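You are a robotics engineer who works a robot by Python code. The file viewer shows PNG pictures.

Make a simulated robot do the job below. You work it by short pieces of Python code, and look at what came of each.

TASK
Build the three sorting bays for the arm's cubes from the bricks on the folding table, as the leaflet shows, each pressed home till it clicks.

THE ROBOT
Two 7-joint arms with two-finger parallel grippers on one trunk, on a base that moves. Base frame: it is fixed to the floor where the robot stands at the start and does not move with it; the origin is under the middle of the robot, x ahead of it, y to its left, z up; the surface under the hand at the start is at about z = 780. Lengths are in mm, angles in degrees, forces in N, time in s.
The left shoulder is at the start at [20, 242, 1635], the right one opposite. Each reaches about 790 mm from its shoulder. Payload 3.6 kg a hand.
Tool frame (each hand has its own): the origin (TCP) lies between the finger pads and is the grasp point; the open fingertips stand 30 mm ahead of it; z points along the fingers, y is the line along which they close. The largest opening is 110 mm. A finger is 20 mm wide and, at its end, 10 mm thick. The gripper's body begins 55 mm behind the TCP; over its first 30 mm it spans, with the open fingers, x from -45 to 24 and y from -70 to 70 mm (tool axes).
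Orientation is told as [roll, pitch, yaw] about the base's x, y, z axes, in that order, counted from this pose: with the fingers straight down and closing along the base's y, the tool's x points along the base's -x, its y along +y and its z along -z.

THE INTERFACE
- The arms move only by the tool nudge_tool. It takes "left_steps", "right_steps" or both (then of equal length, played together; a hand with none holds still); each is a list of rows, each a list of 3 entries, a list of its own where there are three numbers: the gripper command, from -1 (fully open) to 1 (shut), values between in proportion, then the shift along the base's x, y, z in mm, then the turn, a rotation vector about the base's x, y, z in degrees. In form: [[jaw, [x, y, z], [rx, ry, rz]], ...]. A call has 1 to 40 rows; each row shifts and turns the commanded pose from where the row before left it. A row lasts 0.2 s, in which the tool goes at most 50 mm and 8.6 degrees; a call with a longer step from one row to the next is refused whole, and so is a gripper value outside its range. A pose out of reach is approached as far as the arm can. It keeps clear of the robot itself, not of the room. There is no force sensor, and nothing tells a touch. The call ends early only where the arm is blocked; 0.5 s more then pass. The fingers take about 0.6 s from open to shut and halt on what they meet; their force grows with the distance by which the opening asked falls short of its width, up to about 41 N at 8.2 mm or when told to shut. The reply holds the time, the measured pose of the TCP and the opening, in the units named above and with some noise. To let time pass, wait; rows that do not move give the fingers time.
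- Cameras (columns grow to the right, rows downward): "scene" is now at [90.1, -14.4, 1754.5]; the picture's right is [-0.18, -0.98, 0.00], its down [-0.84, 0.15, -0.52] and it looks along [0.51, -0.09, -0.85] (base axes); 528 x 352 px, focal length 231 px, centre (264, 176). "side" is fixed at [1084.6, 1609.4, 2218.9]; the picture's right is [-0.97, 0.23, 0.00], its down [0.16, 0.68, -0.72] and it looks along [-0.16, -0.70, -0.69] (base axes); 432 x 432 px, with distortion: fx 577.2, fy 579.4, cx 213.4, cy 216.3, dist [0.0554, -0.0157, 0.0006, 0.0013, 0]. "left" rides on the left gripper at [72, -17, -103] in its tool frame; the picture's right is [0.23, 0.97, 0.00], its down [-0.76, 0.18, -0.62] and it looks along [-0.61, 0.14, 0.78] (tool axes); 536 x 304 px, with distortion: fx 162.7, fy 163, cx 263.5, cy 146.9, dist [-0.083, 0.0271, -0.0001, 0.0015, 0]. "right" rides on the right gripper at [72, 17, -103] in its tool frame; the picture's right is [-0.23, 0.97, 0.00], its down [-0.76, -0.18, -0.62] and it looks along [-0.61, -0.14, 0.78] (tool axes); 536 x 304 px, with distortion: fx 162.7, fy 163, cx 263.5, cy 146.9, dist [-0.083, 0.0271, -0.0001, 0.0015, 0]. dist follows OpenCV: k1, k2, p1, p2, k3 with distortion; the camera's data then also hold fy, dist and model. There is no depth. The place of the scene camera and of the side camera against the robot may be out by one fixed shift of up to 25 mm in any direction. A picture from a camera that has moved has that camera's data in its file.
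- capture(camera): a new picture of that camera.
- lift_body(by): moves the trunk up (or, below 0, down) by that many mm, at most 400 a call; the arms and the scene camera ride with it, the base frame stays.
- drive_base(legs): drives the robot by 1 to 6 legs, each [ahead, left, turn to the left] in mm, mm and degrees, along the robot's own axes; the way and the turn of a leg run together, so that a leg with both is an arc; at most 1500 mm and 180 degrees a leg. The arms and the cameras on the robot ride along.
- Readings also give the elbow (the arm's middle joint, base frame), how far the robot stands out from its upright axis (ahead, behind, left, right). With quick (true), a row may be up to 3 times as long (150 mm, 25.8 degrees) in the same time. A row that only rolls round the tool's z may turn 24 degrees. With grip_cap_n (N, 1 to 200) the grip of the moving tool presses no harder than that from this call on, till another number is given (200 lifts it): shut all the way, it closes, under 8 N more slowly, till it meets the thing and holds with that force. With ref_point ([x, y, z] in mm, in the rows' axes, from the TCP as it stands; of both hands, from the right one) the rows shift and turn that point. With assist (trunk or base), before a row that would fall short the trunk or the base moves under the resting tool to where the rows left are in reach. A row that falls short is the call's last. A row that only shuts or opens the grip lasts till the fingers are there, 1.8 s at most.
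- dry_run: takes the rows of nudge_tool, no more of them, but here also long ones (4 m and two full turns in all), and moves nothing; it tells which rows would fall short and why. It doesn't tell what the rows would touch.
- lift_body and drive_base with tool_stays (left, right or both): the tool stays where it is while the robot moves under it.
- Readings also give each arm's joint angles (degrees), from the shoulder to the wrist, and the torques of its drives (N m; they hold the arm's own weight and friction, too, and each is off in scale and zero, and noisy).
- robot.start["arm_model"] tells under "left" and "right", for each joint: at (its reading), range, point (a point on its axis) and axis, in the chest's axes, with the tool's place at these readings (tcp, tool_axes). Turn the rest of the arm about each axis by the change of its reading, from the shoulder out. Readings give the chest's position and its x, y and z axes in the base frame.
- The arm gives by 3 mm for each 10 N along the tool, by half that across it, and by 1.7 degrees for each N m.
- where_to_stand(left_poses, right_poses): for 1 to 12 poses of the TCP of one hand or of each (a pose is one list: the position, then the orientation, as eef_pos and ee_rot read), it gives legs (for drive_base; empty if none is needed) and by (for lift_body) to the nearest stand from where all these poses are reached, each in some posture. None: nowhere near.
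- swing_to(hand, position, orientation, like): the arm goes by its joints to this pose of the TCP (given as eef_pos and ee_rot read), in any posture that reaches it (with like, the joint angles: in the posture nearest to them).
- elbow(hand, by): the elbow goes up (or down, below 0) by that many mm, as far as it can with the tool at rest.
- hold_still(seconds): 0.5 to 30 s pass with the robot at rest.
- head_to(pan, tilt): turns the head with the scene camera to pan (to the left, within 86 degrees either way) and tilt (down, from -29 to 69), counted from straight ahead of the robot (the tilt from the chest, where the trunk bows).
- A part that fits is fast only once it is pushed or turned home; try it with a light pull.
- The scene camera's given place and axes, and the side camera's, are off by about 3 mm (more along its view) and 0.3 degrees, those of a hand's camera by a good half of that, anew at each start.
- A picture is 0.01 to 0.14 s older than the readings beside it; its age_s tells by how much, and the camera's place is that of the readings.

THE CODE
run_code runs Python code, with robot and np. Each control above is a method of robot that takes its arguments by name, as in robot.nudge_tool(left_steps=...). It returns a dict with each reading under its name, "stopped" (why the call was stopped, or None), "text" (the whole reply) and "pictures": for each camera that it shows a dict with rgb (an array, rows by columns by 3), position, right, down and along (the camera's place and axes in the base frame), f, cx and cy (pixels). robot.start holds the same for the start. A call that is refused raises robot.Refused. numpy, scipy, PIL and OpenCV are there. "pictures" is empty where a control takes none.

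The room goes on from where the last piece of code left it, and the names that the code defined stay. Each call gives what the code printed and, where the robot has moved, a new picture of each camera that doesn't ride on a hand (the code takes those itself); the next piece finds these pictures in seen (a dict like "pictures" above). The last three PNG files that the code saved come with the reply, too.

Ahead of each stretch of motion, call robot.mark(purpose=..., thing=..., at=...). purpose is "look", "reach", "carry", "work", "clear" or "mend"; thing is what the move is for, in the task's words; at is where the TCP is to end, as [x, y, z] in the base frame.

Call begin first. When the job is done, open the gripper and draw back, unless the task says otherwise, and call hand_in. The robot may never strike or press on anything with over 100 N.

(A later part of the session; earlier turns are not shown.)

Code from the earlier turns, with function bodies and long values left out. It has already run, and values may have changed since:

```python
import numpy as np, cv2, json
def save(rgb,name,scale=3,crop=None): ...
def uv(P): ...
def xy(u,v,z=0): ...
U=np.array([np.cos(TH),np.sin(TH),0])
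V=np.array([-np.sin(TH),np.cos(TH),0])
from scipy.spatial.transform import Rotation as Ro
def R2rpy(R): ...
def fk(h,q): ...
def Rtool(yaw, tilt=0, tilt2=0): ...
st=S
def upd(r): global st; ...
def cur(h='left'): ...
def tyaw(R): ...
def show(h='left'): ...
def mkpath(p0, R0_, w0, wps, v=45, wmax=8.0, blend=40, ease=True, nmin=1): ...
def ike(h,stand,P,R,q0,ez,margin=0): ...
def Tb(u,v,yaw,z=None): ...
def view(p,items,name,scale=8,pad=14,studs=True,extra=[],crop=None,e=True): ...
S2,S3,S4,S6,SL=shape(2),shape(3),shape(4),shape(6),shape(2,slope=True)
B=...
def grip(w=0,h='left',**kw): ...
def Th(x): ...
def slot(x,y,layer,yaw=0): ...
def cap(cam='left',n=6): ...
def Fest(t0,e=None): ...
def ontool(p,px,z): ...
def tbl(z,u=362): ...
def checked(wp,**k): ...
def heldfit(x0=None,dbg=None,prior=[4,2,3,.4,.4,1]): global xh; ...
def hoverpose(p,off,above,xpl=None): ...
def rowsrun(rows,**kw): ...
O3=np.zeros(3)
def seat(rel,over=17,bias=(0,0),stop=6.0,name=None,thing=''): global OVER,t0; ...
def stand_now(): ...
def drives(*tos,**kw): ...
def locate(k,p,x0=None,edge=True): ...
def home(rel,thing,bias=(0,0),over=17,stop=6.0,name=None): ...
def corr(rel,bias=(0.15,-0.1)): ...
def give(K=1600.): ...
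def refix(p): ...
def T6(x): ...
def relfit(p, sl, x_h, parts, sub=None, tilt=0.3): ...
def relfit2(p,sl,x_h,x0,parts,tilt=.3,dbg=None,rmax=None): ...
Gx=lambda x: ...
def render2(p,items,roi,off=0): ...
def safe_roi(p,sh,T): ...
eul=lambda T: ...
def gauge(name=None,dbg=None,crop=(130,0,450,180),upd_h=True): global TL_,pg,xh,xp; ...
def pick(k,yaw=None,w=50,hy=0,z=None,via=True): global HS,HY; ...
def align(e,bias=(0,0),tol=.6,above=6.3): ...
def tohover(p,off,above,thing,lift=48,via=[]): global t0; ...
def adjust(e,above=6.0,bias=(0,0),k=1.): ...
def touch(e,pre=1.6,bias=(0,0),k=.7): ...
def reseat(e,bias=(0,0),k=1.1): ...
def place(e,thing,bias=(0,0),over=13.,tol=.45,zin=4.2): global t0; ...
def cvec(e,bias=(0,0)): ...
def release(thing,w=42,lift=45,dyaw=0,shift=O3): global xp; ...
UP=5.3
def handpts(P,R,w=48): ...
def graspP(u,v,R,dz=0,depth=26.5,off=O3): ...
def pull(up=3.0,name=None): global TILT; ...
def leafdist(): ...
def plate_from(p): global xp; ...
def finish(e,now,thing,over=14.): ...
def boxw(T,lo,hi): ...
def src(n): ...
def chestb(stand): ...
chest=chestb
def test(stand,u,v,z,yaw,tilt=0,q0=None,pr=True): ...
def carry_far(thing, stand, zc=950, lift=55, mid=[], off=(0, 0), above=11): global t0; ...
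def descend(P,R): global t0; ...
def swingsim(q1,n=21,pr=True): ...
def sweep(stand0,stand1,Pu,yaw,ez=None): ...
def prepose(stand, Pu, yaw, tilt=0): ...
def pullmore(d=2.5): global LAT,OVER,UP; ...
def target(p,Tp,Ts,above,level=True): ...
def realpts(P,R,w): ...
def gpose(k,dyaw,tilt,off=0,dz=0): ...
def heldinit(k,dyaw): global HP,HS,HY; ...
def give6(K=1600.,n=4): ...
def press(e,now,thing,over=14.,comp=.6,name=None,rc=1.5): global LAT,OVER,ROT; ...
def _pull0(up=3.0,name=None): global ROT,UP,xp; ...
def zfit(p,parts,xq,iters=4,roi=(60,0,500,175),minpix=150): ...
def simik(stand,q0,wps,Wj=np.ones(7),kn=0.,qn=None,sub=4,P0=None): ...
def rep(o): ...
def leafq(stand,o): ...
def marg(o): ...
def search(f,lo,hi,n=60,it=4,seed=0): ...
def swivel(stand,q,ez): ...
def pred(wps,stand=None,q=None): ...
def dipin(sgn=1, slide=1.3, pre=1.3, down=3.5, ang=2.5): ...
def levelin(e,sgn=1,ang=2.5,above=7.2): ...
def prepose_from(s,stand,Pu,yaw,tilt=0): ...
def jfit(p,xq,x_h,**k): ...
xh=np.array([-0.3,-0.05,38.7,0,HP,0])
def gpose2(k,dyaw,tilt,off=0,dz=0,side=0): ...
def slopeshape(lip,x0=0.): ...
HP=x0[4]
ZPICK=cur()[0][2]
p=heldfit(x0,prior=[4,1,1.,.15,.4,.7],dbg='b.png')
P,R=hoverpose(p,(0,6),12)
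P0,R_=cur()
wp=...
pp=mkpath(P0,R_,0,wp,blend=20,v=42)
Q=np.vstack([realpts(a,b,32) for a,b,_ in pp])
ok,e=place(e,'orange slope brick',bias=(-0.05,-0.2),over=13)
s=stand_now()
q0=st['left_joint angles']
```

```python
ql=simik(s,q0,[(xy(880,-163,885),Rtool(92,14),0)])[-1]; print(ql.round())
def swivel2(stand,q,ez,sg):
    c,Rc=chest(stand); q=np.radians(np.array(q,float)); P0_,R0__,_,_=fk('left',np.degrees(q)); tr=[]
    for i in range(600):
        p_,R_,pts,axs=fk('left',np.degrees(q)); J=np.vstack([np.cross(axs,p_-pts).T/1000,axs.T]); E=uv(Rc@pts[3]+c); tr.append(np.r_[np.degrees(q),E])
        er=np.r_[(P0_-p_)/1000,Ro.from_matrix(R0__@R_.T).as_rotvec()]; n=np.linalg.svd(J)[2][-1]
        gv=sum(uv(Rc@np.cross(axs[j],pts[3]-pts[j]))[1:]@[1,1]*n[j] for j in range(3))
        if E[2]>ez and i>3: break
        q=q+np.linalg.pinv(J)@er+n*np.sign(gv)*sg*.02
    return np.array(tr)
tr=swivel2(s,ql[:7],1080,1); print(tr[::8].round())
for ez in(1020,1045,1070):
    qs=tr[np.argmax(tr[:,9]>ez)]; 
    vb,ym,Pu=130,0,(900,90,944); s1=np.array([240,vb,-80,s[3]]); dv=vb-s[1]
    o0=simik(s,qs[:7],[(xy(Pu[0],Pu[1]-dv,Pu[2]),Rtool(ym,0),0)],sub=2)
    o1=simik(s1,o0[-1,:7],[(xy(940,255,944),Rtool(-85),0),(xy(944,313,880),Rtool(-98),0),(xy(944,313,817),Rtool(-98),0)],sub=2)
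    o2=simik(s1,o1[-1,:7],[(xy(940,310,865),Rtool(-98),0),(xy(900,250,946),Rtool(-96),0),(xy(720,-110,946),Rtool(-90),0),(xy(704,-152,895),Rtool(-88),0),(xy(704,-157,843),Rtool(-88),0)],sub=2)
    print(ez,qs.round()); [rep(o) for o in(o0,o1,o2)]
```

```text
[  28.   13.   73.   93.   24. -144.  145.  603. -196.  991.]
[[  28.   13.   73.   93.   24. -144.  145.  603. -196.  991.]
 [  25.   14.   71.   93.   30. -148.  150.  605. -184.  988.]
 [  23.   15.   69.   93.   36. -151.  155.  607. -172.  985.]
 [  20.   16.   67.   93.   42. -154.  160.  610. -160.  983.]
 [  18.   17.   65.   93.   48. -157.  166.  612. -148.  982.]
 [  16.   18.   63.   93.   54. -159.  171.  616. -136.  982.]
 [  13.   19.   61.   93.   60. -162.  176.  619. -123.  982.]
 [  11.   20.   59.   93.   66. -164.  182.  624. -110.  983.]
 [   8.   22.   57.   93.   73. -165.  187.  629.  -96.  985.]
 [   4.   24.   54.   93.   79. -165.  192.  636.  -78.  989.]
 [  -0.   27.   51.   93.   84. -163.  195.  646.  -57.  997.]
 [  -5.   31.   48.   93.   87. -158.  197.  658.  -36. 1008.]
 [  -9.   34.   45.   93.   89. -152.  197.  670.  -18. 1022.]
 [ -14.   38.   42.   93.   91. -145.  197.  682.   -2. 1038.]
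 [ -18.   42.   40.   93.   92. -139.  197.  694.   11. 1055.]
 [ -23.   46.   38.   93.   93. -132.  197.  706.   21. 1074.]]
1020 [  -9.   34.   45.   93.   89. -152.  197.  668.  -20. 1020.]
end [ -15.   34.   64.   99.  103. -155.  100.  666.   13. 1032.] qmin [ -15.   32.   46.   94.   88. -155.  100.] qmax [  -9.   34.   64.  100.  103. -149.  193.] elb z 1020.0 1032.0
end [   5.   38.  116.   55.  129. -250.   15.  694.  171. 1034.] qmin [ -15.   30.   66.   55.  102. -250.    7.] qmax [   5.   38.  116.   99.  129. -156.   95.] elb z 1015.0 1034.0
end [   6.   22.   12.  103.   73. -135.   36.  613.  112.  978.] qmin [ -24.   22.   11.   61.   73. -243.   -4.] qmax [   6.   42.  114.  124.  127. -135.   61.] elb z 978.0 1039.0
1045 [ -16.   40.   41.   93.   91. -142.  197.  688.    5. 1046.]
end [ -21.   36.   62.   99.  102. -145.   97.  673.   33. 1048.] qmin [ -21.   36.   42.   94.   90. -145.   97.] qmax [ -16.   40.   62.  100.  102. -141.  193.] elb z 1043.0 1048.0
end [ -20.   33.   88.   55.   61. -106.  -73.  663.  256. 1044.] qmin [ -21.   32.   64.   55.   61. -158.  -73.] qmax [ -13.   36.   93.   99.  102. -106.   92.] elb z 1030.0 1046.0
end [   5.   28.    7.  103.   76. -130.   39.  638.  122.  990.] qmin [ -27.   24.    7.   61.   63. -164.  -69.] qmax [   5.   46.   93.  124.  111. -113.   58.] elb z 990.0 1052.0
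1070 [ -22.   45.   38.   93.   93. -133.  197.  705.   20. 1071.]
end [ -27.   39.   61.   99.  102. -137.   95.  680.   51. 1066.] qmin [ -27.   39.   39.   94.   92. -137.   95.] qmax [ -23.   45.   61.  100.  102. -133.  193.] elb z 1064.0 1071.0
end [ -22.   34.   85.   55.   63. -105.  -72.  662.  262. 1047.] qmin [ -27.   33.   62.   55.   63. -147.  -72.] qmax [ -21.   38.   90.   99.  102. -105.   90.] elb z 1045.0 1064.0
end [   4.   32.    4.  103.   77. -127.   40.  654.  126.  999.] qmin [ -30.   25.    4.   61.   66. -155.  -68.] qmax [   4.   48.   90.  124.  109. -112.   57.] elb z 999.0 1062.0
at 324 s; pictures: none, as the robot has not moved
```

```python
def swingsim2(stand,q0,q1,n=21,w=46):
    c,Rc=chest(stand); out=[]
    for s_ in np.linspace(0,1,n):
        p_,R_,pts,_=fk('left',q0+(q1-q0)*s_); P_=Rc@p_+c; Rw=Rc@R_; hp_=realpts(P_,Rw,w); ov=hp_[hp_[:,1]>-112]
        out.append(np.r_[uv(P_),tyaw(Rw),hp_[:,1].min(),hp_[:,0].max(),hp_[:,2].min(),ov[:,2].min() if len(ov) else 2000,uv(Rc@pts[3]+c)])
    return np.array(out)
ql=simik(s,q0,[(xy(880,-170,925),Rtool(80,10),0)])[-1]; print(ql.round())
for tg in((930,-100,950),(930,-100,975)):
    q1,er,pts=ike('left',s,xy(*tg),Rtool(-90),[-25,40,55,95,100,-135,10],1068); print(q1.round(),er,pts[3].round())
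    print(swingsim2(s,ql[:7],q1)[::3].round())
s1=np.array([240,135,-80,s[3]])
o1=simik(s1,q1,[(xy(940,255,944),Rtool(-95),0),(xy(944,313,880),Rtool(-98),0),(xy(944,313,817),Rtool(-98),0)],sub=2)
o2=simik(s1,o1[-1,:7],[(xy(940,310,865),Rtool(-98),0),(xy(900,250,946),Rtool(-96),0),(xy(760,-110,946),Rtool(-90),0),(xy(704,-152,895),Rtool(-88),0),(xy(704,-157,843),Rtool(-88),0)],sub=2); rep(o1); rep(o2)
```

```text
[  32.   13.   74.  100.   29. -153.  135.  607. -215. 1001.]
[ -27.   41.   65.   92.  100. -135.   -3.] 4.849673486945914e-12 [ 691.   50. 1076.]
[[ 880. -170.  925.   -0.  -10.   80. -285.  944.  894. 2000.  607. -215. 1001.]
 [ 904. -148.  922.   -0.  -10.   56. -259.  963.  891.  981.  621. -168.  990.]
 [ 923. -131.  924.    1.  -11.   30. -219.  966.  892.  894.  634. -120.  989.]
 [ 936. -118.  929.    4.  -10.    4. -190.  972.  896.  899.  646.  -75.  995.]
 [ 943. -109.  935.    6.   -8.  -22. -180.  983.  901.  907.  659.  -33. 1010.]
 [ 943. -104.  941.    6.   -4.  -48. -165.  998.  907.  908.  671.    3. 1031.]
 [ 937. -101.  947.    3.   -1.  -73. -153. 1000.  915.  915.  683.   34. 1057.]]
[ -25.   42.   68.   94.  107. -146.    5.] 3.3608182650546774e-10 [ 695.   43. 1076.]
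[[ 880. -170.  925.   -0.  -10.   80. -285.  944.  894. 2000.  607. -215. 1001.]
 [ 903. -147.  924.    0.  -10.   56. -257.  962.  893.  983.  622. -169.  991.]
 [ 921. -128.  929.    1.  -10.   31. -216.  966.  897.  898.  635. -123.  990.]
 [ 934. -114.  937.    3.  -10.    5. -186.  972.  904.  907.  649.  -79.  996.]
 [ 941. -104.  947.    5.   -7.  -21. -176.  982.  913.  919.  661.  -38. 1010.]
 [ 942. -100.  958.    6.   -4.  -47. -162.  997.  925.  925.  674.   -2. 1031.]
 [ 937.  -99.  969.    3.   -1.  -73. -151. 1000.  937.  937.  687.   27. 1056.]]
end [ -21.   33.   86.   56.   63. -106.  -71.  661.  264. 1045.] qmin [ -25.   33.   71.   56.   63. -149.  -71.] qmax [ -20.   40.   90.   93.  106. -106.    0.] elb z 1043.0 1069.0
end [   6.   30.    5.  102.   77. -128.   40.  650.  125.  996.] qmin [ -27.   26.    5.   62.   65. -158.  -67.] qmax [   6.   47.   90.  117.  109. -113.   53.] elb z 996.0 1058.0
at 324 s; pictures: none, as the robot has not moved
```

```python
up=release('orange slope brick',w=41,lift=40); HP=0.
b_=B['orB'][1]; robot.mark(purpose='reach',thing='orange slope brick',at=[float(x) for x in xy(b_[0],b_[1],817)])
checked([up,(xy(880,-170,927),Rtool(80,10),46)],v=42,blend=15); show()
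s=stand_now(); Pt=xy(930,-100,952); Rt=Rtool(-92)
q1,er,pts=ike('left',s,Pt,Rt,[-25,40,55,95,100,-135,10],1080); print(q1.round(),pts[3]); o=swingsim2(s,np.array(st['left_joint angles']),q1); print(o[:,9].min(),o[:,6].min())
upd(robot.swing_to(hand='left',position=[float(x) for x in Pt],orientation=[float(x) for x in R2rpy(Rt)],like=[float(x) for x in q1])); show()
drives((240,135,-80)); show()
wp=[(xy(940,255,946),Rtool(-96),46),(xy(944,310,885),Rtool(-98),46),(xy(b_[0],b_[1],858),Rtool(b_[2]),46)]; o=pred(wp); assert marg(o)>3
checked(wp,v=44,blend=22); show()
p=cap(); locate('orB',p,edge=False); locate('w4A',p); view(p,[(SL,Tb(*B['orB'][1])),(S4,Tb(*B['w4A'][1]))],'a.png',pad=14,scale=12)
```

```text
released w 41.4
t 327.0 stopped None left tcp [ 880.3 -169.1  926.3] rot [  0.1 -10.1  79.7] w 45.2 elbow [ 607.5 -219.7 1008.4] q [33.2, 12.8, 74.9, 99.9, 24.4, -150.4, 130.6] stand [ 240.   -84.1  -80.1 -368.8]
[ -32.   43.   64.   92.  101. -131.   -5.] [ 695.    60.7 1089.4]
892.1426219634394 -283.75230100003836
t 329.8 stopped None left tcp [931.4 -99.6 952.9] rot [ -0.1   0.  -92.2] w 45.2 elbow [ 699.4   66.2 1097.2] q [-34.9, 44.5, 63.4, 91.5, 101.9, -127.8, -5.5] stand [ 238.9  -85.2  -80.1 -370.1]
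t 331.9 stopped None left tcp [932.7 120.6 952. ] rot [  0.1  -0.1 -91.9] w 45.2 elbow [ 702.4  289.7 1098.3] q [-34.8, 44.4, 63.3, 91.5, 101.7, -127.8, -5.5] stand [ 240.2  136.1  -80.3 -370.4]
end [ -31.   33.   81.   64.   78. -111.  -61.  655.  299. 1065.] qmin [ -38.   33.   66.   64.   78. -129.  -61.] qmax [ -31.   42.   83.   91.  101. -111.   -9.] elb z 1065.0 1097.0
t 333.6 stopped None left tcp [944.2 312.3 858. ] rot [ -0.1  -0.2 -98.1] w 45.2 elbow [ 652.8  305.4 1064. ] q [-32.3, 33.1, 80.2, 65.2, 78.3, -111.0, -59.9] stand [ 240.6  134.9  -80.3 -370.1]
orB [([947.4, 315.4, -98.3], 0.7)] [0.34, 0.18, 0.86]
w4A [([958.5, 259.2, -3.3], 0.71), ([952.4, 253.6, -3.0], 0.1)] [0.41, 0.26, 0.78]
at 334 s; pictures: scene, side, a.png
```

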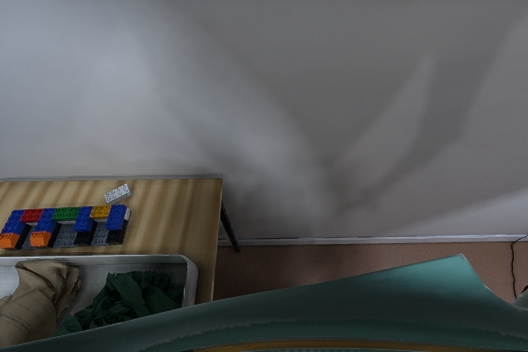

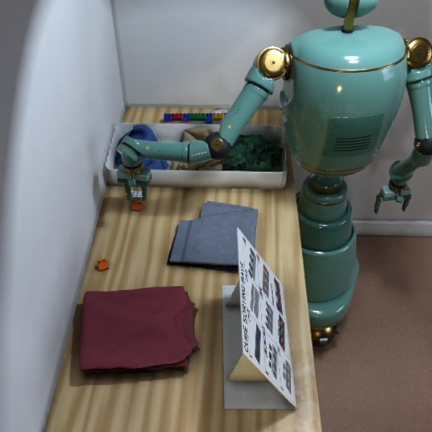

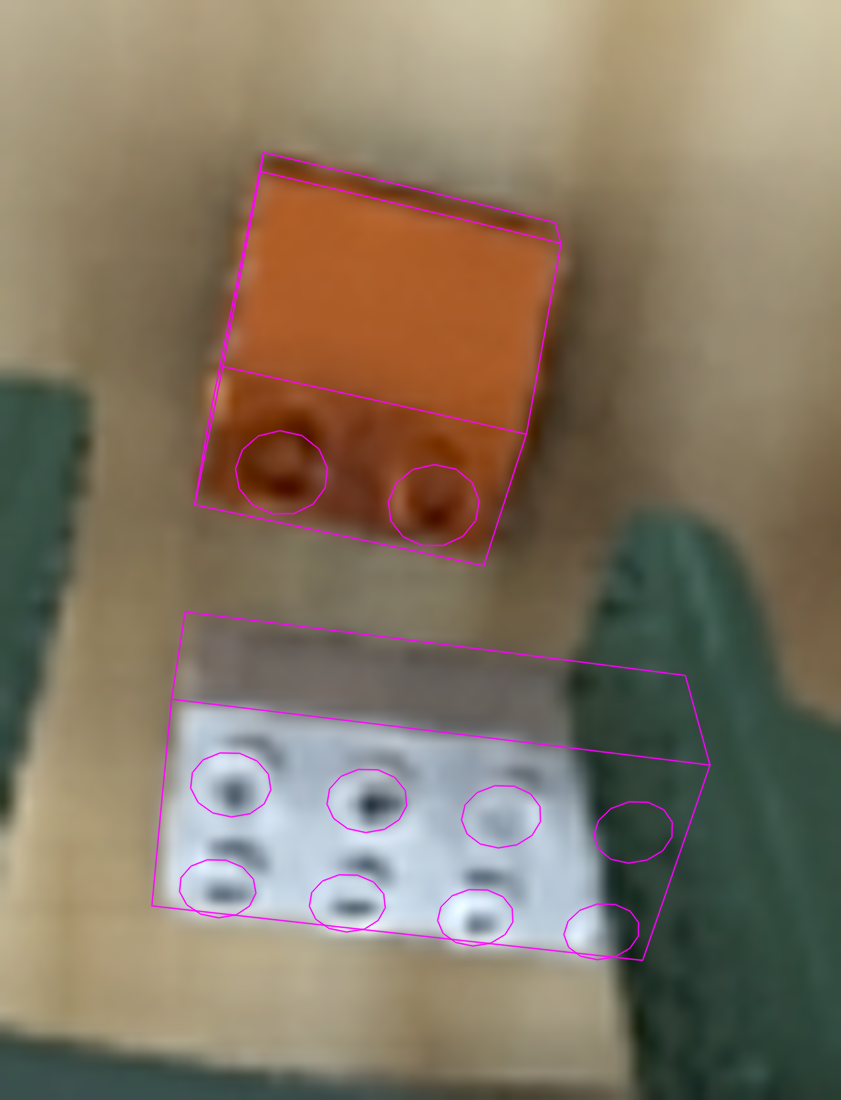

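```python
Pg,Rg=gpose('orB',0,0,off=-2.5,dz=-2.3)
checked([(Pg,Rg,45)],v=36); show(); x0=heldinit('orB',0); HP=x0[4]; ZPICK=cur()[0][2]
grip(0); p=heldfit(x0,prior=[4,1,.7,.15,.4,.7],dbg='b.png')
assert 29.5<st['left_grip_width']<31
SLOT=slot(-48,32,1,-90); xp=np.array([752.7,-187.8,2.45,777.6])
P,R=hoverpose(p,(0,6),12); print(uv(P),tyaw(R)); robot.mark(purpose='carry',thing='orange slope brick',at=[float(x) for x in P-[0,0,12]])
P0,R_=cur()
wp=[(P0+[0,0,50],R_,0),(xy(915,258,944),Rtool(-96),0),(xy(850,40,945),Rtool(-92),0),(xy(725,-128,944),R,0),(P+[0,0,38],R,0),(P,R,0)]; o=pred(wp); assert marg(o)>3
checked(wp,blend=22,v=45); show(); t0=np.array(st['left_joint torques'])
e=gauge('a.png'); e=gauge(); print('height by TCP',cur()[0][2]-ZPICK-25.3)
```

```text
t 334.8 stopped None left tcp [946.4 314.7 817.2] rot [ -0.1   0.4 -98.2] w 45.2 elbow [ 660.8  291.2 1059.6] q [-29.3, 34.4, 76.5, 56.5, 72.2, -101.0, -67.2] stand [ 240.5  134.9  -80.3 -370.1]
x0 [ 0.6  0.  36.2  0.  -0.4  0. ]
 held [0.79, -0.05, 36.56, -0.0, -0.43, 0.09] 0.85 [0.28, 0.21, 0.54, 0.15, 0.38, 0.42] w 30.2
[ 703.2 -152.9  855. ] [ -0.    0.4 -87.5]
end [   6.   50.  -11.  105.   85. -112.   48.  724.  134. 1057.] qmin [ -39.   30.  -11.   61.   75. -132.  -64.] qmax [   6.   64.   82.  117.  104. -106.   55.] elb z 1057.0 1126.0
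t 339.7 stopped None left tcp [ 702.1 -154.3  854.3] rot [  0.3   0.3 -87.4] w 30.2 elbow [ 718.2  134.1 1050.4] q [6.5, 48.0, -11.1, 103.4, 84.5, -113.4, 47.4] stand [ 240.7  135.   -80.3 -369.1]
 OFF [-1.23, 4.51, 11.71, 0.16] tilt [ 0.2 -0.2] held [0.67, -0.03, 36.55, 0.0, -0.41, 0.03] plate [ 753.  -188.     2.4  777.9] 25 {'r2': 0.74, 'last': 0.12, 'sd': [0.08, 0.08, 0.12, 0.19, 0.18, 0.15]} tcp [ 702.1 -154.3  854.3] [  0.3   0.3 -87.4] F -0.0
 OFF [-1.23, 4.46, 11.73, 0.27] tilt [ 0.2 -0.2] held [0.61, -0.04, 36.54, 0.0, -0.41, -0.07] plate [ 753.  -188.1    2.4  777.9] 25 {'r2': 0.74, 'last': 0.12, 'sd': [0.08, 0.08, 0.12, 0.2, 0.17, 0.15]} tcp [ 702.1 -154.3  854.3] [  0.3   0.3 -87.4] F -0.0
height by TCP 11.799999999999908
at 340 s; pictures: scene, side, b.png, a.png
```

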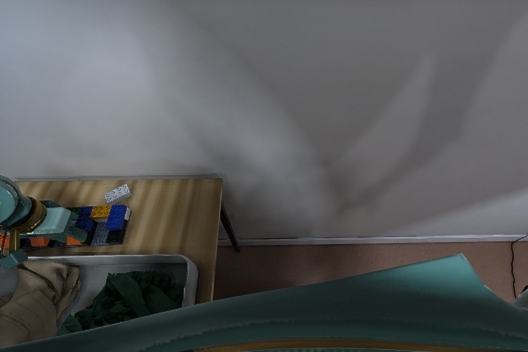

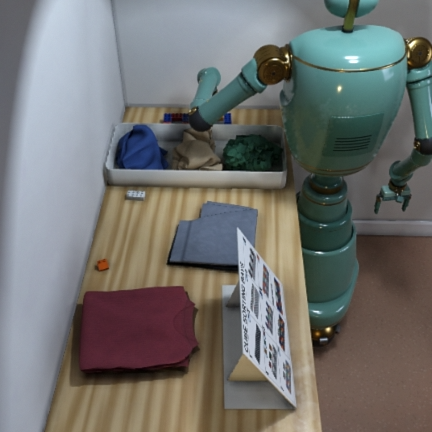

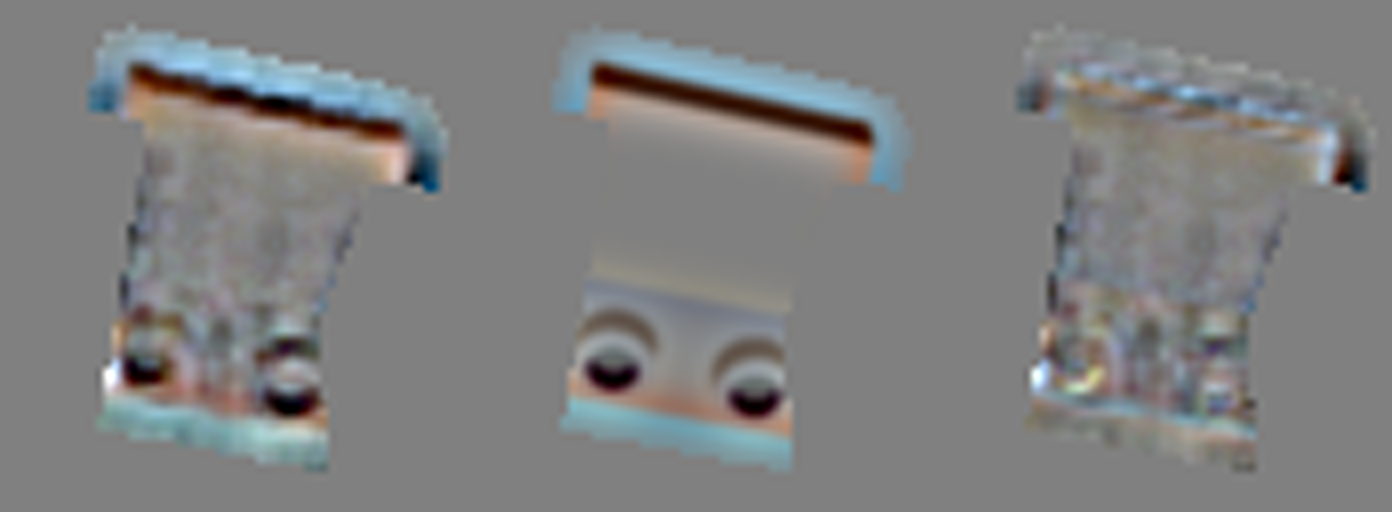

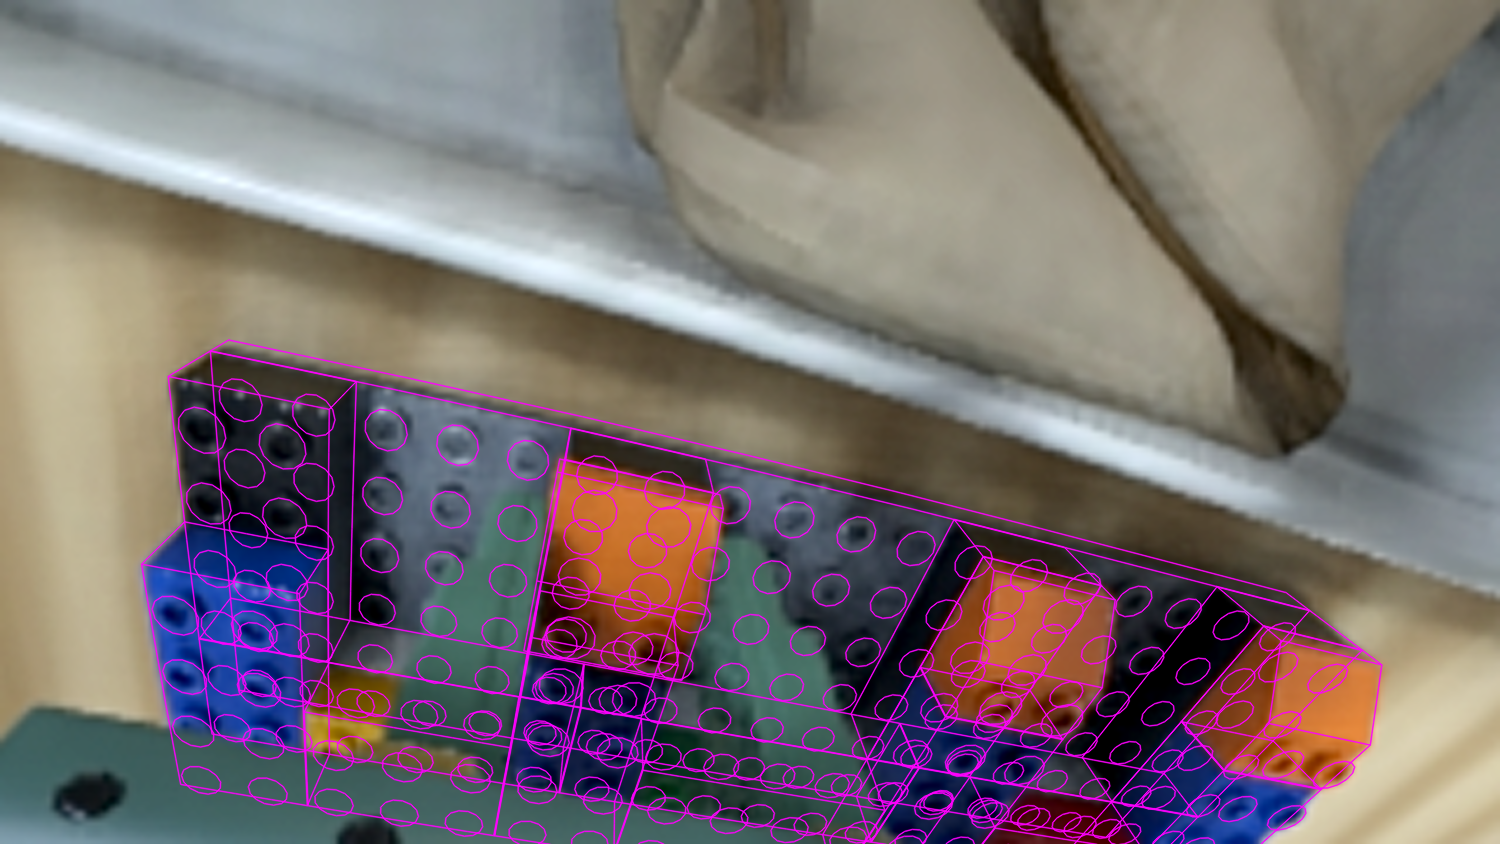

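```python
ok,e=place(e,'orange slope brick',bias=(0.2,-0.2),over=13); print('height by TCP',cur()[0][2]-UP-ZPICK-25.3)
```

```text
OFF [0.23, -0.2, 6.76, -0.04] tilt [ 0.2 -0.2] held [0.83, -0.11, 36.52, 0.0, -0.39, -0.2] plate [ 754.1 -188.4    2.4  777.4] 29 {'r2': 0.74, 'last': 0.05, 'sd': [0.08, 0.08, 0.1, 0.15, 0.15, 0.15]} tcp [ 705.2 -159.5  849.1] [  0.1   0.3 -87.8] F 0.4
 OFF [0.14, -0.55, 3.09, -0.04] tilt [ 0.2 -0.2] held [0.76, -0.06, 36.51, 0.0, -0.39, -0.24] plate [ 752.5 -189.2    2.5  778.3] 24 {'r2': 0.74, 'last': 0.05, 'sd': [0.07, 0.07, 0.1, 0.17, 0.16, 0.15]} tcp [ 703.4 -160.7  846.3] [  0.1   0.3 -87.8] F 2.1
 OFF [0.1, -0.53, -0.41, 0.17] tilt [ 0.3 -0.1] held [0.7, -0.08, 36.51, -0.0, -0.4, -0.29] plate [ 754.1 -189.     2.4  778.4] 24 {'r2': 0.74, 'last': 0.08, 'sd': [0.07, 0.07, 0.09, 0.23, 0.18, 0.15]} tcp [ 705.  -160.4  842.7] [  0.1   0.4 -87.7] F 30.4
 fell 3.6 over 12.5
 OFF [0.12, -0.48, -0.21, 0.26] tilt [ 0.3 -0.2] held [0.69, -0.08, 36.5, -0.01, -0.41, -0.35] plate [ 753.6 -187.5    2.3  779.3] 26 {'r2': 0.74, 'last': 0.07, 'sd': [0.07, 0.07, 0.09, 0.22, 0.18, 0.14]} tcp [ 704.8 -159.   844.3] [ -0.1   0.7 -87.8] F -3.7
 rose 1.6
CHECK
height by TCP 0.1999999999999993
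at 343 s; pictures: scene, side, a.png
```

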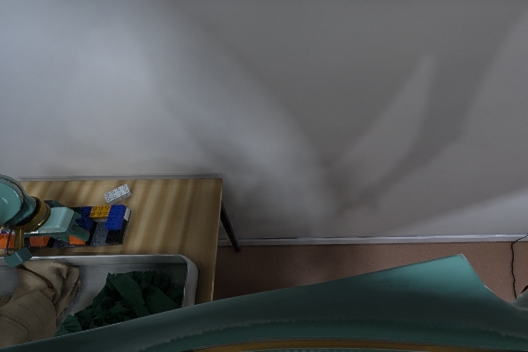

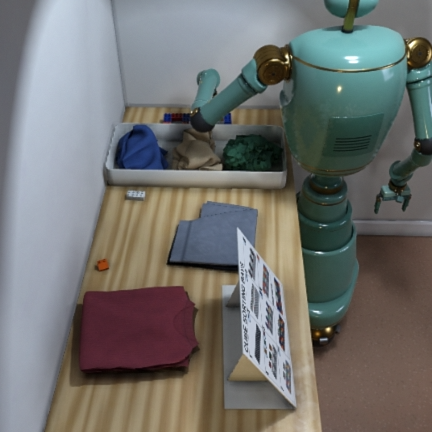

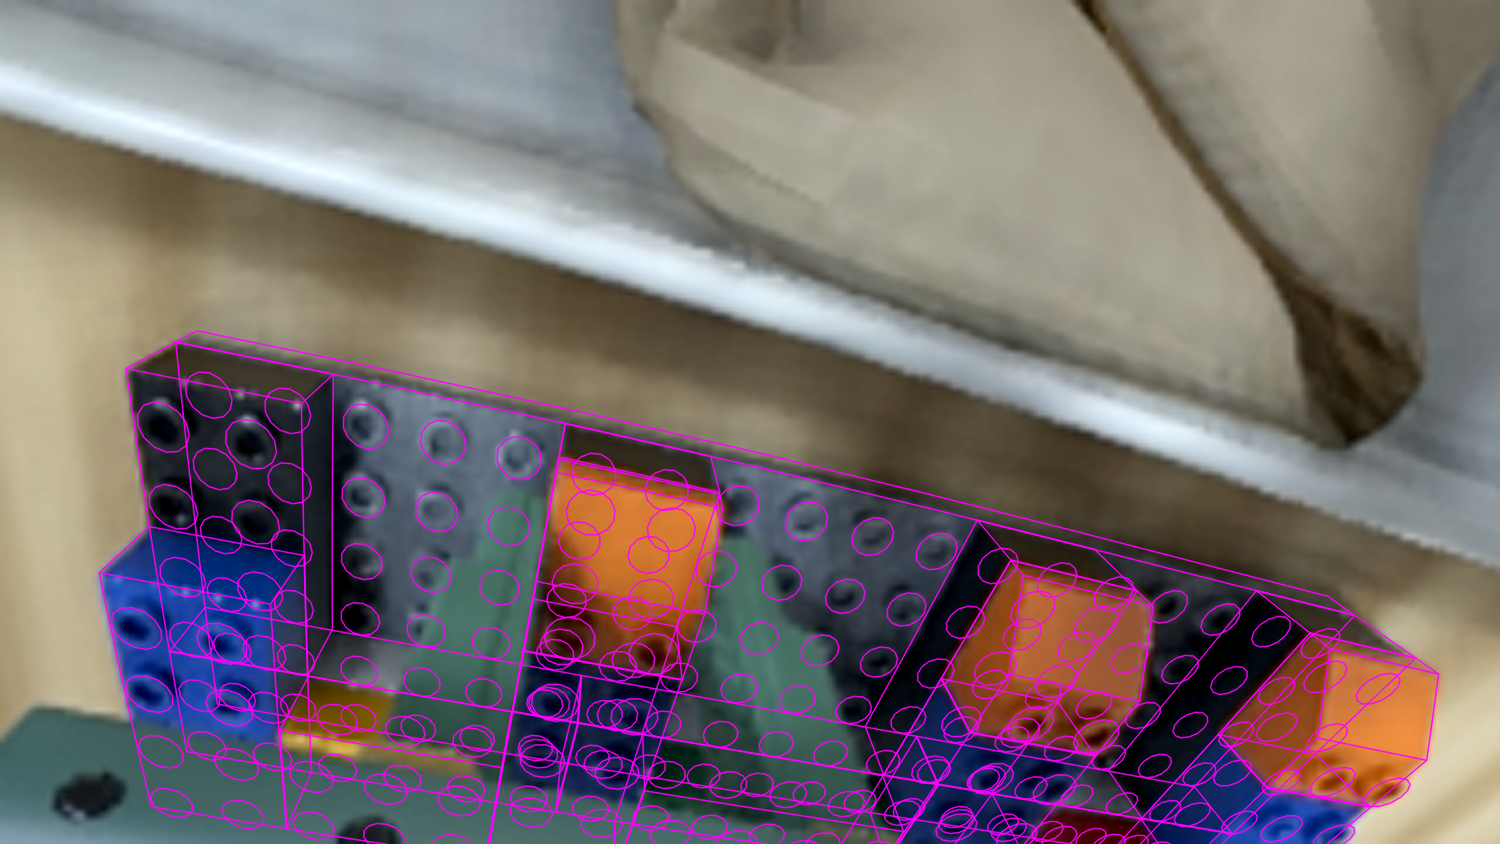

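```python
s=stand_now(); q0=st['left_joint angles']
Pg,Rg=gpose2('orA',0,0,off=-2.5,dz=-2.3,side=-19); print(uv(Pg),realpts(Pg,Rg,82).max(0))
for vb,Pu in((520,(880,330,945)),(520,(930,420,945)),(560,(930,440,945))):
    s1=np.array([241,vb,-80,s[3]]); dv=vb-s[1]
    o0=simik(s,q0,[(xy(705,-159,885),Rtool(-88),0),(xy(760,-130,942),Rtool(-85),0),(xy(Pu[0],Pu[1]-dv,Pu[2]),Rtool(-72,0),0)],sub=2)
    o1=simik(s1,o0[-1,:7],[(Pg+[0,0,70]-V*15-U*8,Rg,0),(Pg+[0,0,42],Rg,0),(Pg,Rg,0)],sub=2); pt=fk('left',o1[-1,:7])[2]
    o2=simik(s1,o1[-1,:7],[(Pg+[0,0,40]-U*10,Rg,0),(xy(900,440,900),Rtool(-78),0),(xy(700,-140+dv,946),Rtool(-88),0)],sub=2)
    o3=simik(s,o2[-1,:7],[(xy(625,-156,895),Rtool(-88),0),(xy(625,-162,843),Rtool(-88),0)],sub=2)
    print(vb,Pu,'sw',np.linalg.norm(pt[5]-pt[1]).round(),'leaf',leafq(s1,o1),leafq(s1,o2)); [rep(o) for o in(o0,o1,o2,o3)]
```

```text
[1002.8  589.8  817.2] [1069.2  674.5 1047.2]
520 (880, 330, 945) sw 579.0 leaf 117 95
end [ -19.   60.   32.   95.  103. -117.   37.  756.  206. 1122.] qmin [ -19.   49.  -10.   95.   86. -117.   37.] qmax [   7.   63.   32.  110.  103. -115.   52.] elb z 1052.0 1126.0
end [ -19.   49.   56.   43.   76.  -93.  -30.  725.  614. 1086.] qmin [ -28.   46.   36.   43.   76. -119.  -30.] qmax [-19.  58.  63.  95. 102. -93.  34.] elb z 1086.0 1116.0
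end [   6.   61.   -5.  118.  104. -122.   61.  760.  527. 1107.] qmin [ -28.   42.   -5.   52.   79. -122.  -24.] qmax [  6.  61.  61. 118. 104. -99.  61.] elb z 1072.0 1109.0
end [   8.   43.  -19.  111.   81. -118.   60.  696.  119. 1027.] qmin [   7.   43.  -19.  111.   81. -124.   60.] qmax [  10.   58.   -9.  119.  101. -118.   68.] elb z 1027.0 1095.0
520 (930, 420, 945) sw 579.0 leaf 118 93
end [ -28.   53.   50.   90.  101. -121.   22.  733.  245. 1109.] qmin [ -28.   49.  -10.   90.   86. -121.   22.] qmax [   7.   63.   50.  110.  103. -115.   52.] elb z 1052.0 1126.0
end [ -18.   49.   56.   43.   76.  -94.  -30.  725.  613. 1085.] qmin [ -28.   46.   52.   43.   76. -121.  -30.] qmax [-18.  51.  63.  88.  99. -94.  18.] elb z 1085.0 1104.0
end [   6.   60.   -5.  118.  104. -123.   62.  758.  527. 1103.] qmin [ -27.   41.   -5.   52.   79. -123.  -24.] qmax [  6.  60.  62. 118. 104. -99.  62.] elb z 1069.0 1105.0
end [   8.   42.  -18.  111.   80. -119.   59.  693.  119. 1024.] qmin [   7.   42.  -18.  111.   80. -125.   59.] qmax [  10.   58.   -8.  119.  101. -119.   69.] elb z 1024.0 1092.0
560 (930, 440, 945) sw 575.0 leaf 121 100
end [ -25.   55.   46.   88.  101. -120.   23.  741.  232. 1113.] qmin [ -25.   49.  -10.   88.   87. -120.   23.] qmax [   7.   63.   46.  110.  103. -115.   52.] elb z 1052.0 1126.0
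end [ -15.   50.   50.   46.   77.  -94.  -24.  728.  641. 1083.] qmin [ -26.   49.   48.   46.   77. -120.  -24.] qmax [-15.  53.  57.  86.  99. -94.  20.] elb z 1083.0 1107.0
end [   6.   60.   -5.  118.  104. -123.   62.  759.  567. 1104.] qmin [ -24.   45.   -5.   54.   80. -123.  -18.] qmax [   6.   60.   56.  118.  104. -100.   62.] elb z 1073.0 1105.0
end [   8.   42.  -18.  111.   80. -118.   59.  693.  119. 1024.] qmin [   7.   42.  -18.  111.   80. -125.   59.] qmax [  10.   58.   -8.  119.  101. -118.   69.] elb z 1024.0 1092.0
at 343 s; pictures: none, as the robot has not moved
```

```python
up=release('orange slope brick',w=41,lift=40); HP=0.
robot.mark(purpose='reach',thing='orange slope brick',at=[float(x) for x in Pg])
SD=(240,505,-80); Pm,Rm=prepose(SD,(935,410,945),-72)
wp=[up,(xy(765,-130,942),Rtool(-85),55),(Pm,Rm,75)]; o=pred(wp); assert marg(o)>5
checked(wp,v=45,blend=28); show()
drives(SD); show(); print('leaf',leafdist())
wp=[(Pg+[0,0,72]-V*18-U*10,Rg,82),(Pg+[0,0,42]-U*2,Rg,82)]; o=pred(wp); print(leafq(stand_now(),o))
checked(wp,v=42,blend=20); show(); print('leaf',leafdist())
p=cap(); save(p['rgb'],'b.png',2.5); locate('orA',p,edge=False); view(p,[(SL,Tb(*B['orA'][1]))],'a.png',pad=14,scale=14)
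```

```text
released w 41.5
end [ -27.   53.   50.   88.  101. -121.   20.  734.  242. 1110.] qmin [ -28.   49.  -10.   88.   86. -121.   20.] qmax [   7.   63.   50.  109.  103. -115.   52.] elb z 1052.0 1126.0
t 347.2 stopped None left tcp [936.4  35.2 944.5] rot [ -0.1   0.1 -72.6] w 75.1 elbow [ 737.   242.8 1111.7] q [-26.7, 53.9, 48.0, 87.0, 100.6, -121.0, 20.2] stand [ 241.   134.5  -80.3 -371.2]
t 350.1 stopped None left tcp [932.4 412.9 944. ] rot [ -0.1   0.1 -71.8] w 75.1 elbow [ 732.7  618.4 1110. ] q [-26.8, 53.8, 48.1, 87.0, 100.4, -120.9, 20.3] stand [ 238.2  508.2  -79.8 -368.7]
leaf 150
end [ -25.   48.   62.   52.   81. -102.  -24.  717.  625. 1096.] qmin [ -28.   47.   51.   52.   81. -121.  -24.] qmax [ -25.   52.   64.   85.   99. -102.   17.] elb z 1095.0 1108.0
122
t 351.9 stopped None left tcp [1002.3  590.6  860.9] rot [  0.1   0.  -67.2] w 81.3 elbow [ 717.8  627.1 1098.6] q [-26.1, 49.0, 61.1, 51.6, 81.5, -101.6, -23.3] stand [ 238.3  508.4  -79.8 -368.7]
leaf 131
orA [([1020.0, 599.5, -67.2], 0.63)] [0.41, 0.26, 1.14]
at 352 s; pictures: scene, side, b.png, a.png
```

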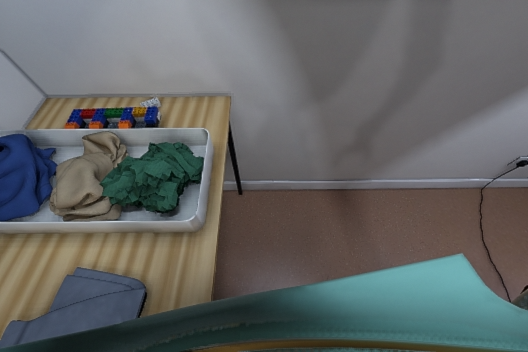

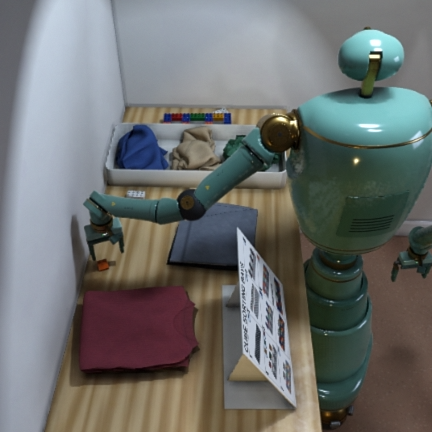

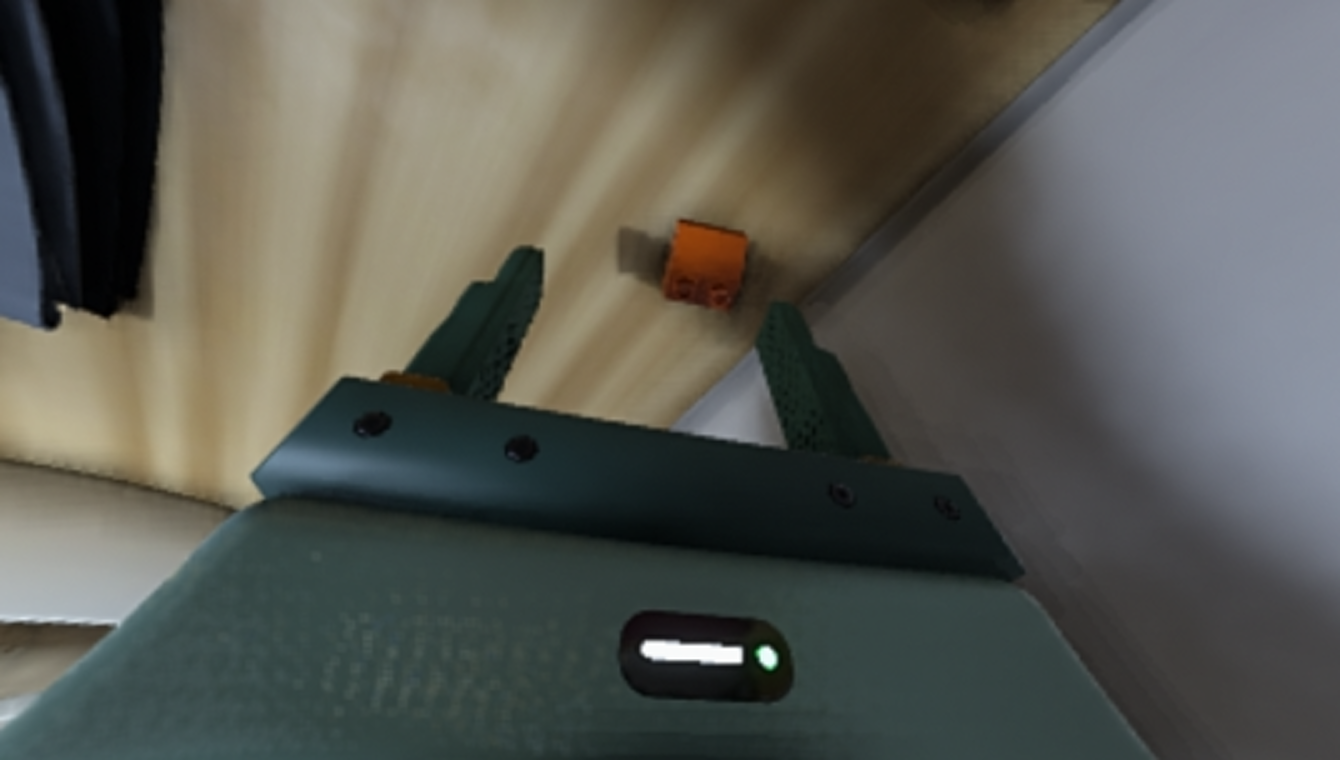

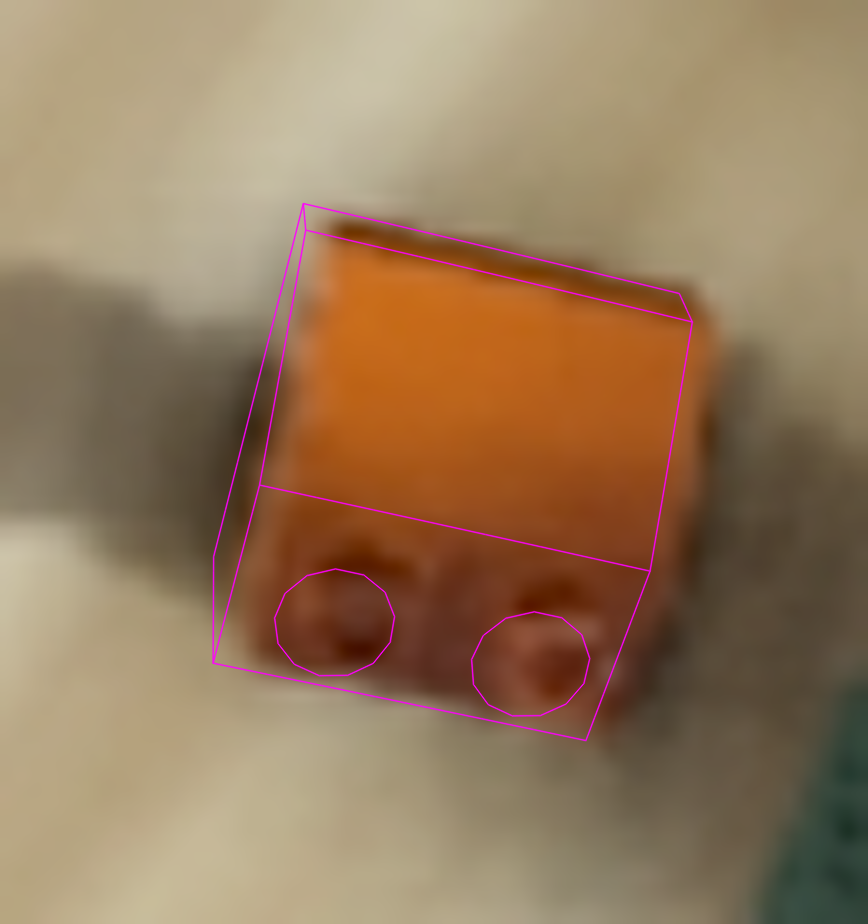

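```python
locate('orA',p,x0=B['orA'][1]+[2.2,0.9,0],edge=False); view(p,[(SL,Tb(*B['orA'][1]))],'a.png',pad=14,scale=14)
assert abs(B['orA'][1][2]+67.2)<1.5
Pg,Rg=gpose2('orA',0,0,off=-2.5,dz=-2.3,side=-19); print(realpts(Pg,Rg,82).max(0))
checked([(Pg,Rg,82)],v=30); show(); print('leaf',leafdist())
x0=heldinit('orA',0); HP=x0[4]; ZPICK=cur()[0][2]
rowsrun([(w,O3,O3) for w in(71,59,47,35)]+[(0,O3,O3)]); show()
p=heldfit(x0,prior=[4,1,.7,.15,.4,.7],dbg='b.png')
```

```text
orA [([1022.2, 600.5, -66.0], 0.7)] [0.33, 0.23, 0.93]
[1072.2  674.4 1047.2]
t 352.8 stopped None left tcp [1005.   590.2  816.4] rot [  0.    0.2 -66.2] w 81.3 elbow [ 725.4  602.6 1092.9] q [-18.2, 51.1, 54.4, 37.9, 76.1, -91.0, -32.1] stand [ 238.2  508.5  -79.8 -368.6]
leaf 144
x0 [ 2.3  0.  35.4  0.  -0.2 -0.1]
t 354.3 stopped None left tcp [1005.6  589.9  817.3] rot [  0.    0.2 -66.3] w 30.1 elbow [ 730.4  598.8 1093.5] q [-17.9, 51.4, 54.2, 37.4, 76.1, -90.8, -32.4] stand [ 238.2  508.3  -79.8 -368.7]
 held [3.25, 0.03, 35.77, -0.01, -0.22, 0.1] 0.79 [0.3, 0.3, 0.59, 0.15, 0.39, 0.51] w 30.1
at 354 s; pictures: scene, side, a.png, b.png
```

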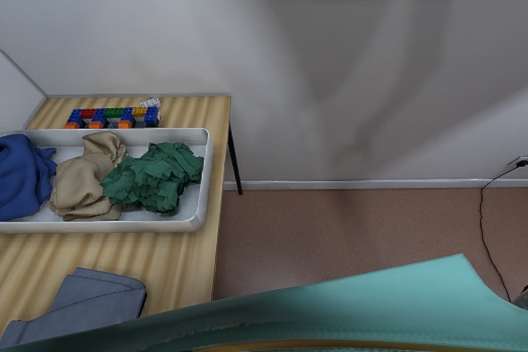

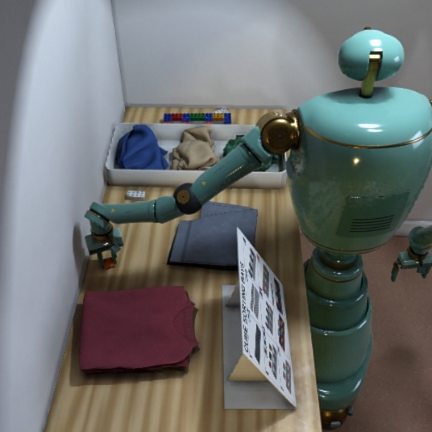

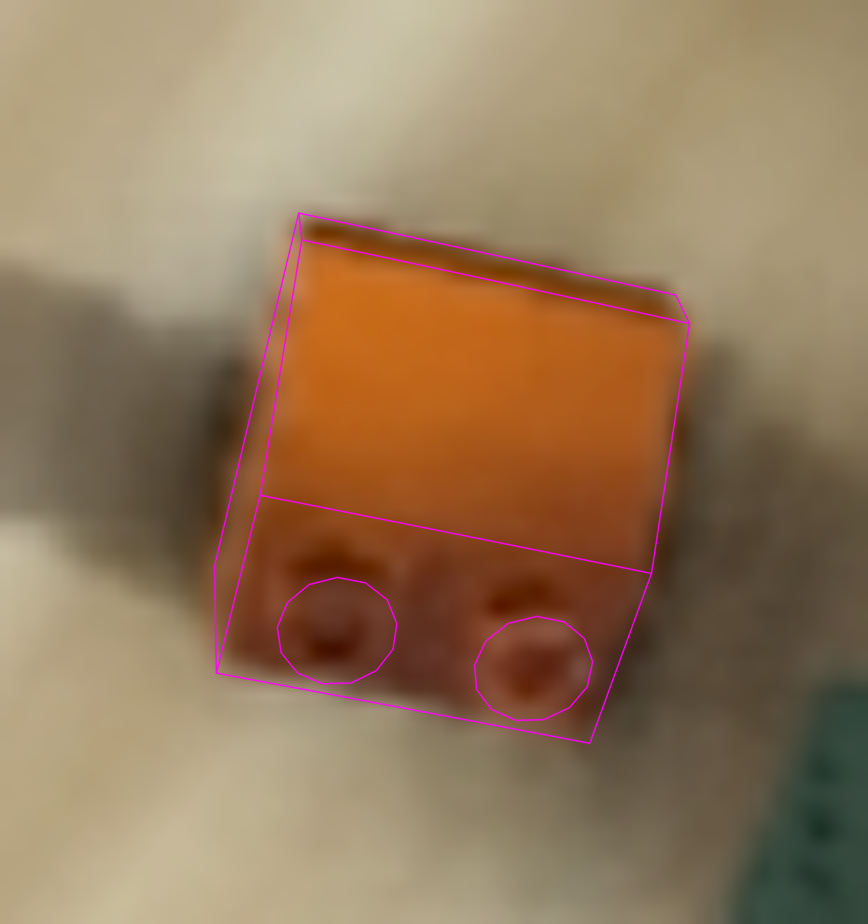

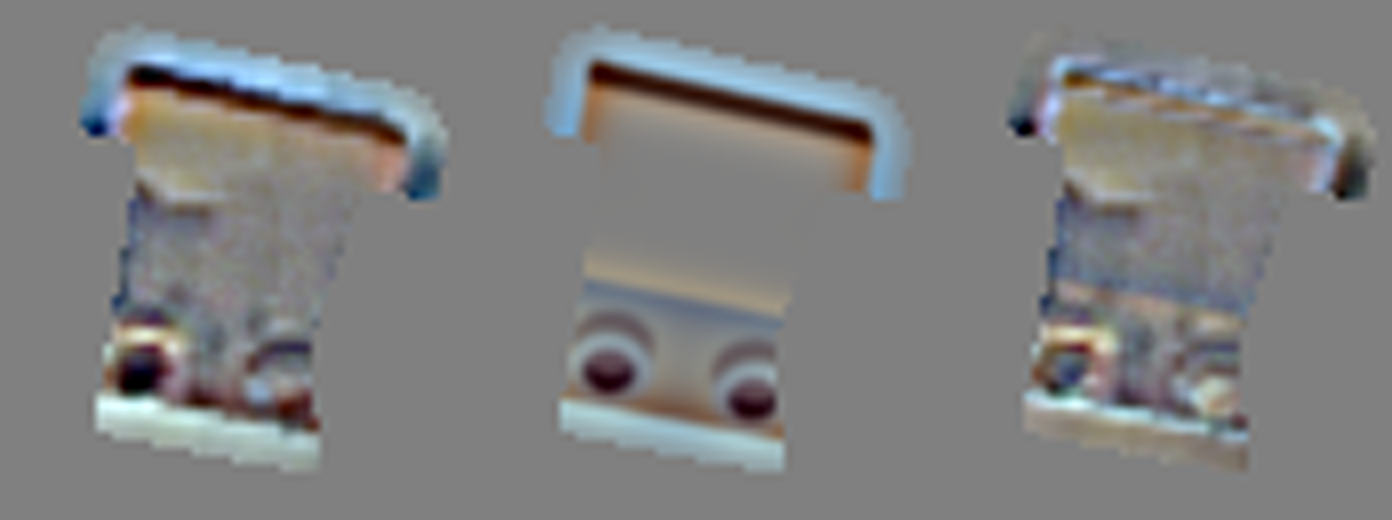

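```python
assert 29.5<st['left_grip_width']<31
ZPICK=816.9; xh=np.array([3.1,0,36.0,0,HP,0.05])
SLOT=slot(-128,32,1,-90); xp=np.array([753.6,-188.2,2.35,777.6])
P,R=hoverpose(p,(0,6),12); robot.mark(purpose='carry',thing='orange slope brick',at=[float(x) for x in P-[0,0,12]])
P0,R_=cur()
wp=[(P0+[0,0,45]-U*8,R_,0),(xy(960,470,915),Rtool(-76),0),(xy(880,300,946),Rtool(-86),0)]; o=pred(wp); print(leafq(stand_now(),o)); assert marg(o)>3 and leafq(stand_now(),o)>105
checked(wp,blend=25,v=45); show()
drives((239,130,-80)); show()
p=cap(); plate_from(p); P,R=hoverpose(p,(0,6),12)
wp=[(xy(655,-135,942),R,0),(P+[0,0,38],R,0),(P,R,0)]; o=pred(wp); assert marg(o)>3
checked(wp,blend=22,v=45); show(); t0=np.array(st['left_joint torques'])
e=gauge('a.png'); e=gauge(); print('height by TCP',cur()[0][2]-ZPICK-25.3)
```

```text
end [ -11.   61.   24.   92.  102. -117.   23.  758.  562. 1123.] qmin [ -27.   47.   24.   46.   79. -119.  -27.] qmax [-11.  61.  61.  92. 102. -97.  23.] elb z 1092.0 1123.0
122
t 356.7 stopped None left tcp [880.8 300.1 945.3] rot [  0.   -0.1 -85.4] w 30.1 elbow [ 757.5  561.  1120.8] q [-9.7, 60.8, 22.9, 91.0, 101.6, -118.0, 24.1] stand [ 238.2  508.1  -79.8 -368.8]
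t 360.5 stopped None left tcp [879.5 -75.  944.2] rot [  0.   -0.2 -86.1] w 30.1 elbow [ 756.2  187.3 1119. ] q [-9.7, 60.8, 22.9, 91.0, 101.6, -118.0, 23.6] stand [ 239.2  136.1  -80.2 -369.6]
plate [ 752.1 -187.9    2.2  776.1] {'n': 15, 'med': 0.29, 'sd': [0.42, 0.47, 0.19, 0.66]}
end [  10.   45.  -20.  112.   83. -118.   62.  704.  119. 1038.] qmin [ -12.   45.  -21.   96.   83. -123.   28.] qmax [  12.   63.   22.  122.  103. -117.   70.] elb z 1038.0 1121.0
t 362.7 stopped None left tcp [ 621.4 -158.8  856.5] rot [  0.    0.  -87.5] w 30.1 elbow [ 699.3  121.1 1037.8] q [9.8, 44.5, -20.8, 111.6, 83.4, -118.4, 62.2] stand [ 239.1  136.   -80.2 -369.9]
 OFF [-1.88, 5.68, 13.24, -0.05] tilt [-0.1 -0. ] held [3.38, -0.02, 35.99, -0.0, -0.19, 0.06] plate [ 752.6 -187.5    2.5  778.5] 19 {'r2': 0.78, 'last': 0.07, 'sd': [0.12, 0.15, 0.22, 0.16, 0.22, 0.15]} tcp [ 621.4 -158.8  856.5] [  0.    0.  -87.5] F -0.0
 OFF [-1.9, 5.7, 13.28, -0.07] tilt [-0.1 -0. ] held [3.39, -0.03, 35.98, -0.0, -0.19, 0.08] plate [ 752.7 -187.6    2.5  778.5] 19 {'r2': 0.78, 'last': 0.04, 'sd': [0.12, 0.15, 0.22, 0.16, 0.22, 0.15]} tcp [ 621.4 -158.8  856.5] [  0.    0.  -87.5] F -0.0
height by TCP 14.300000000000022
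at 363 s; pictures: scene, side, a.png
```

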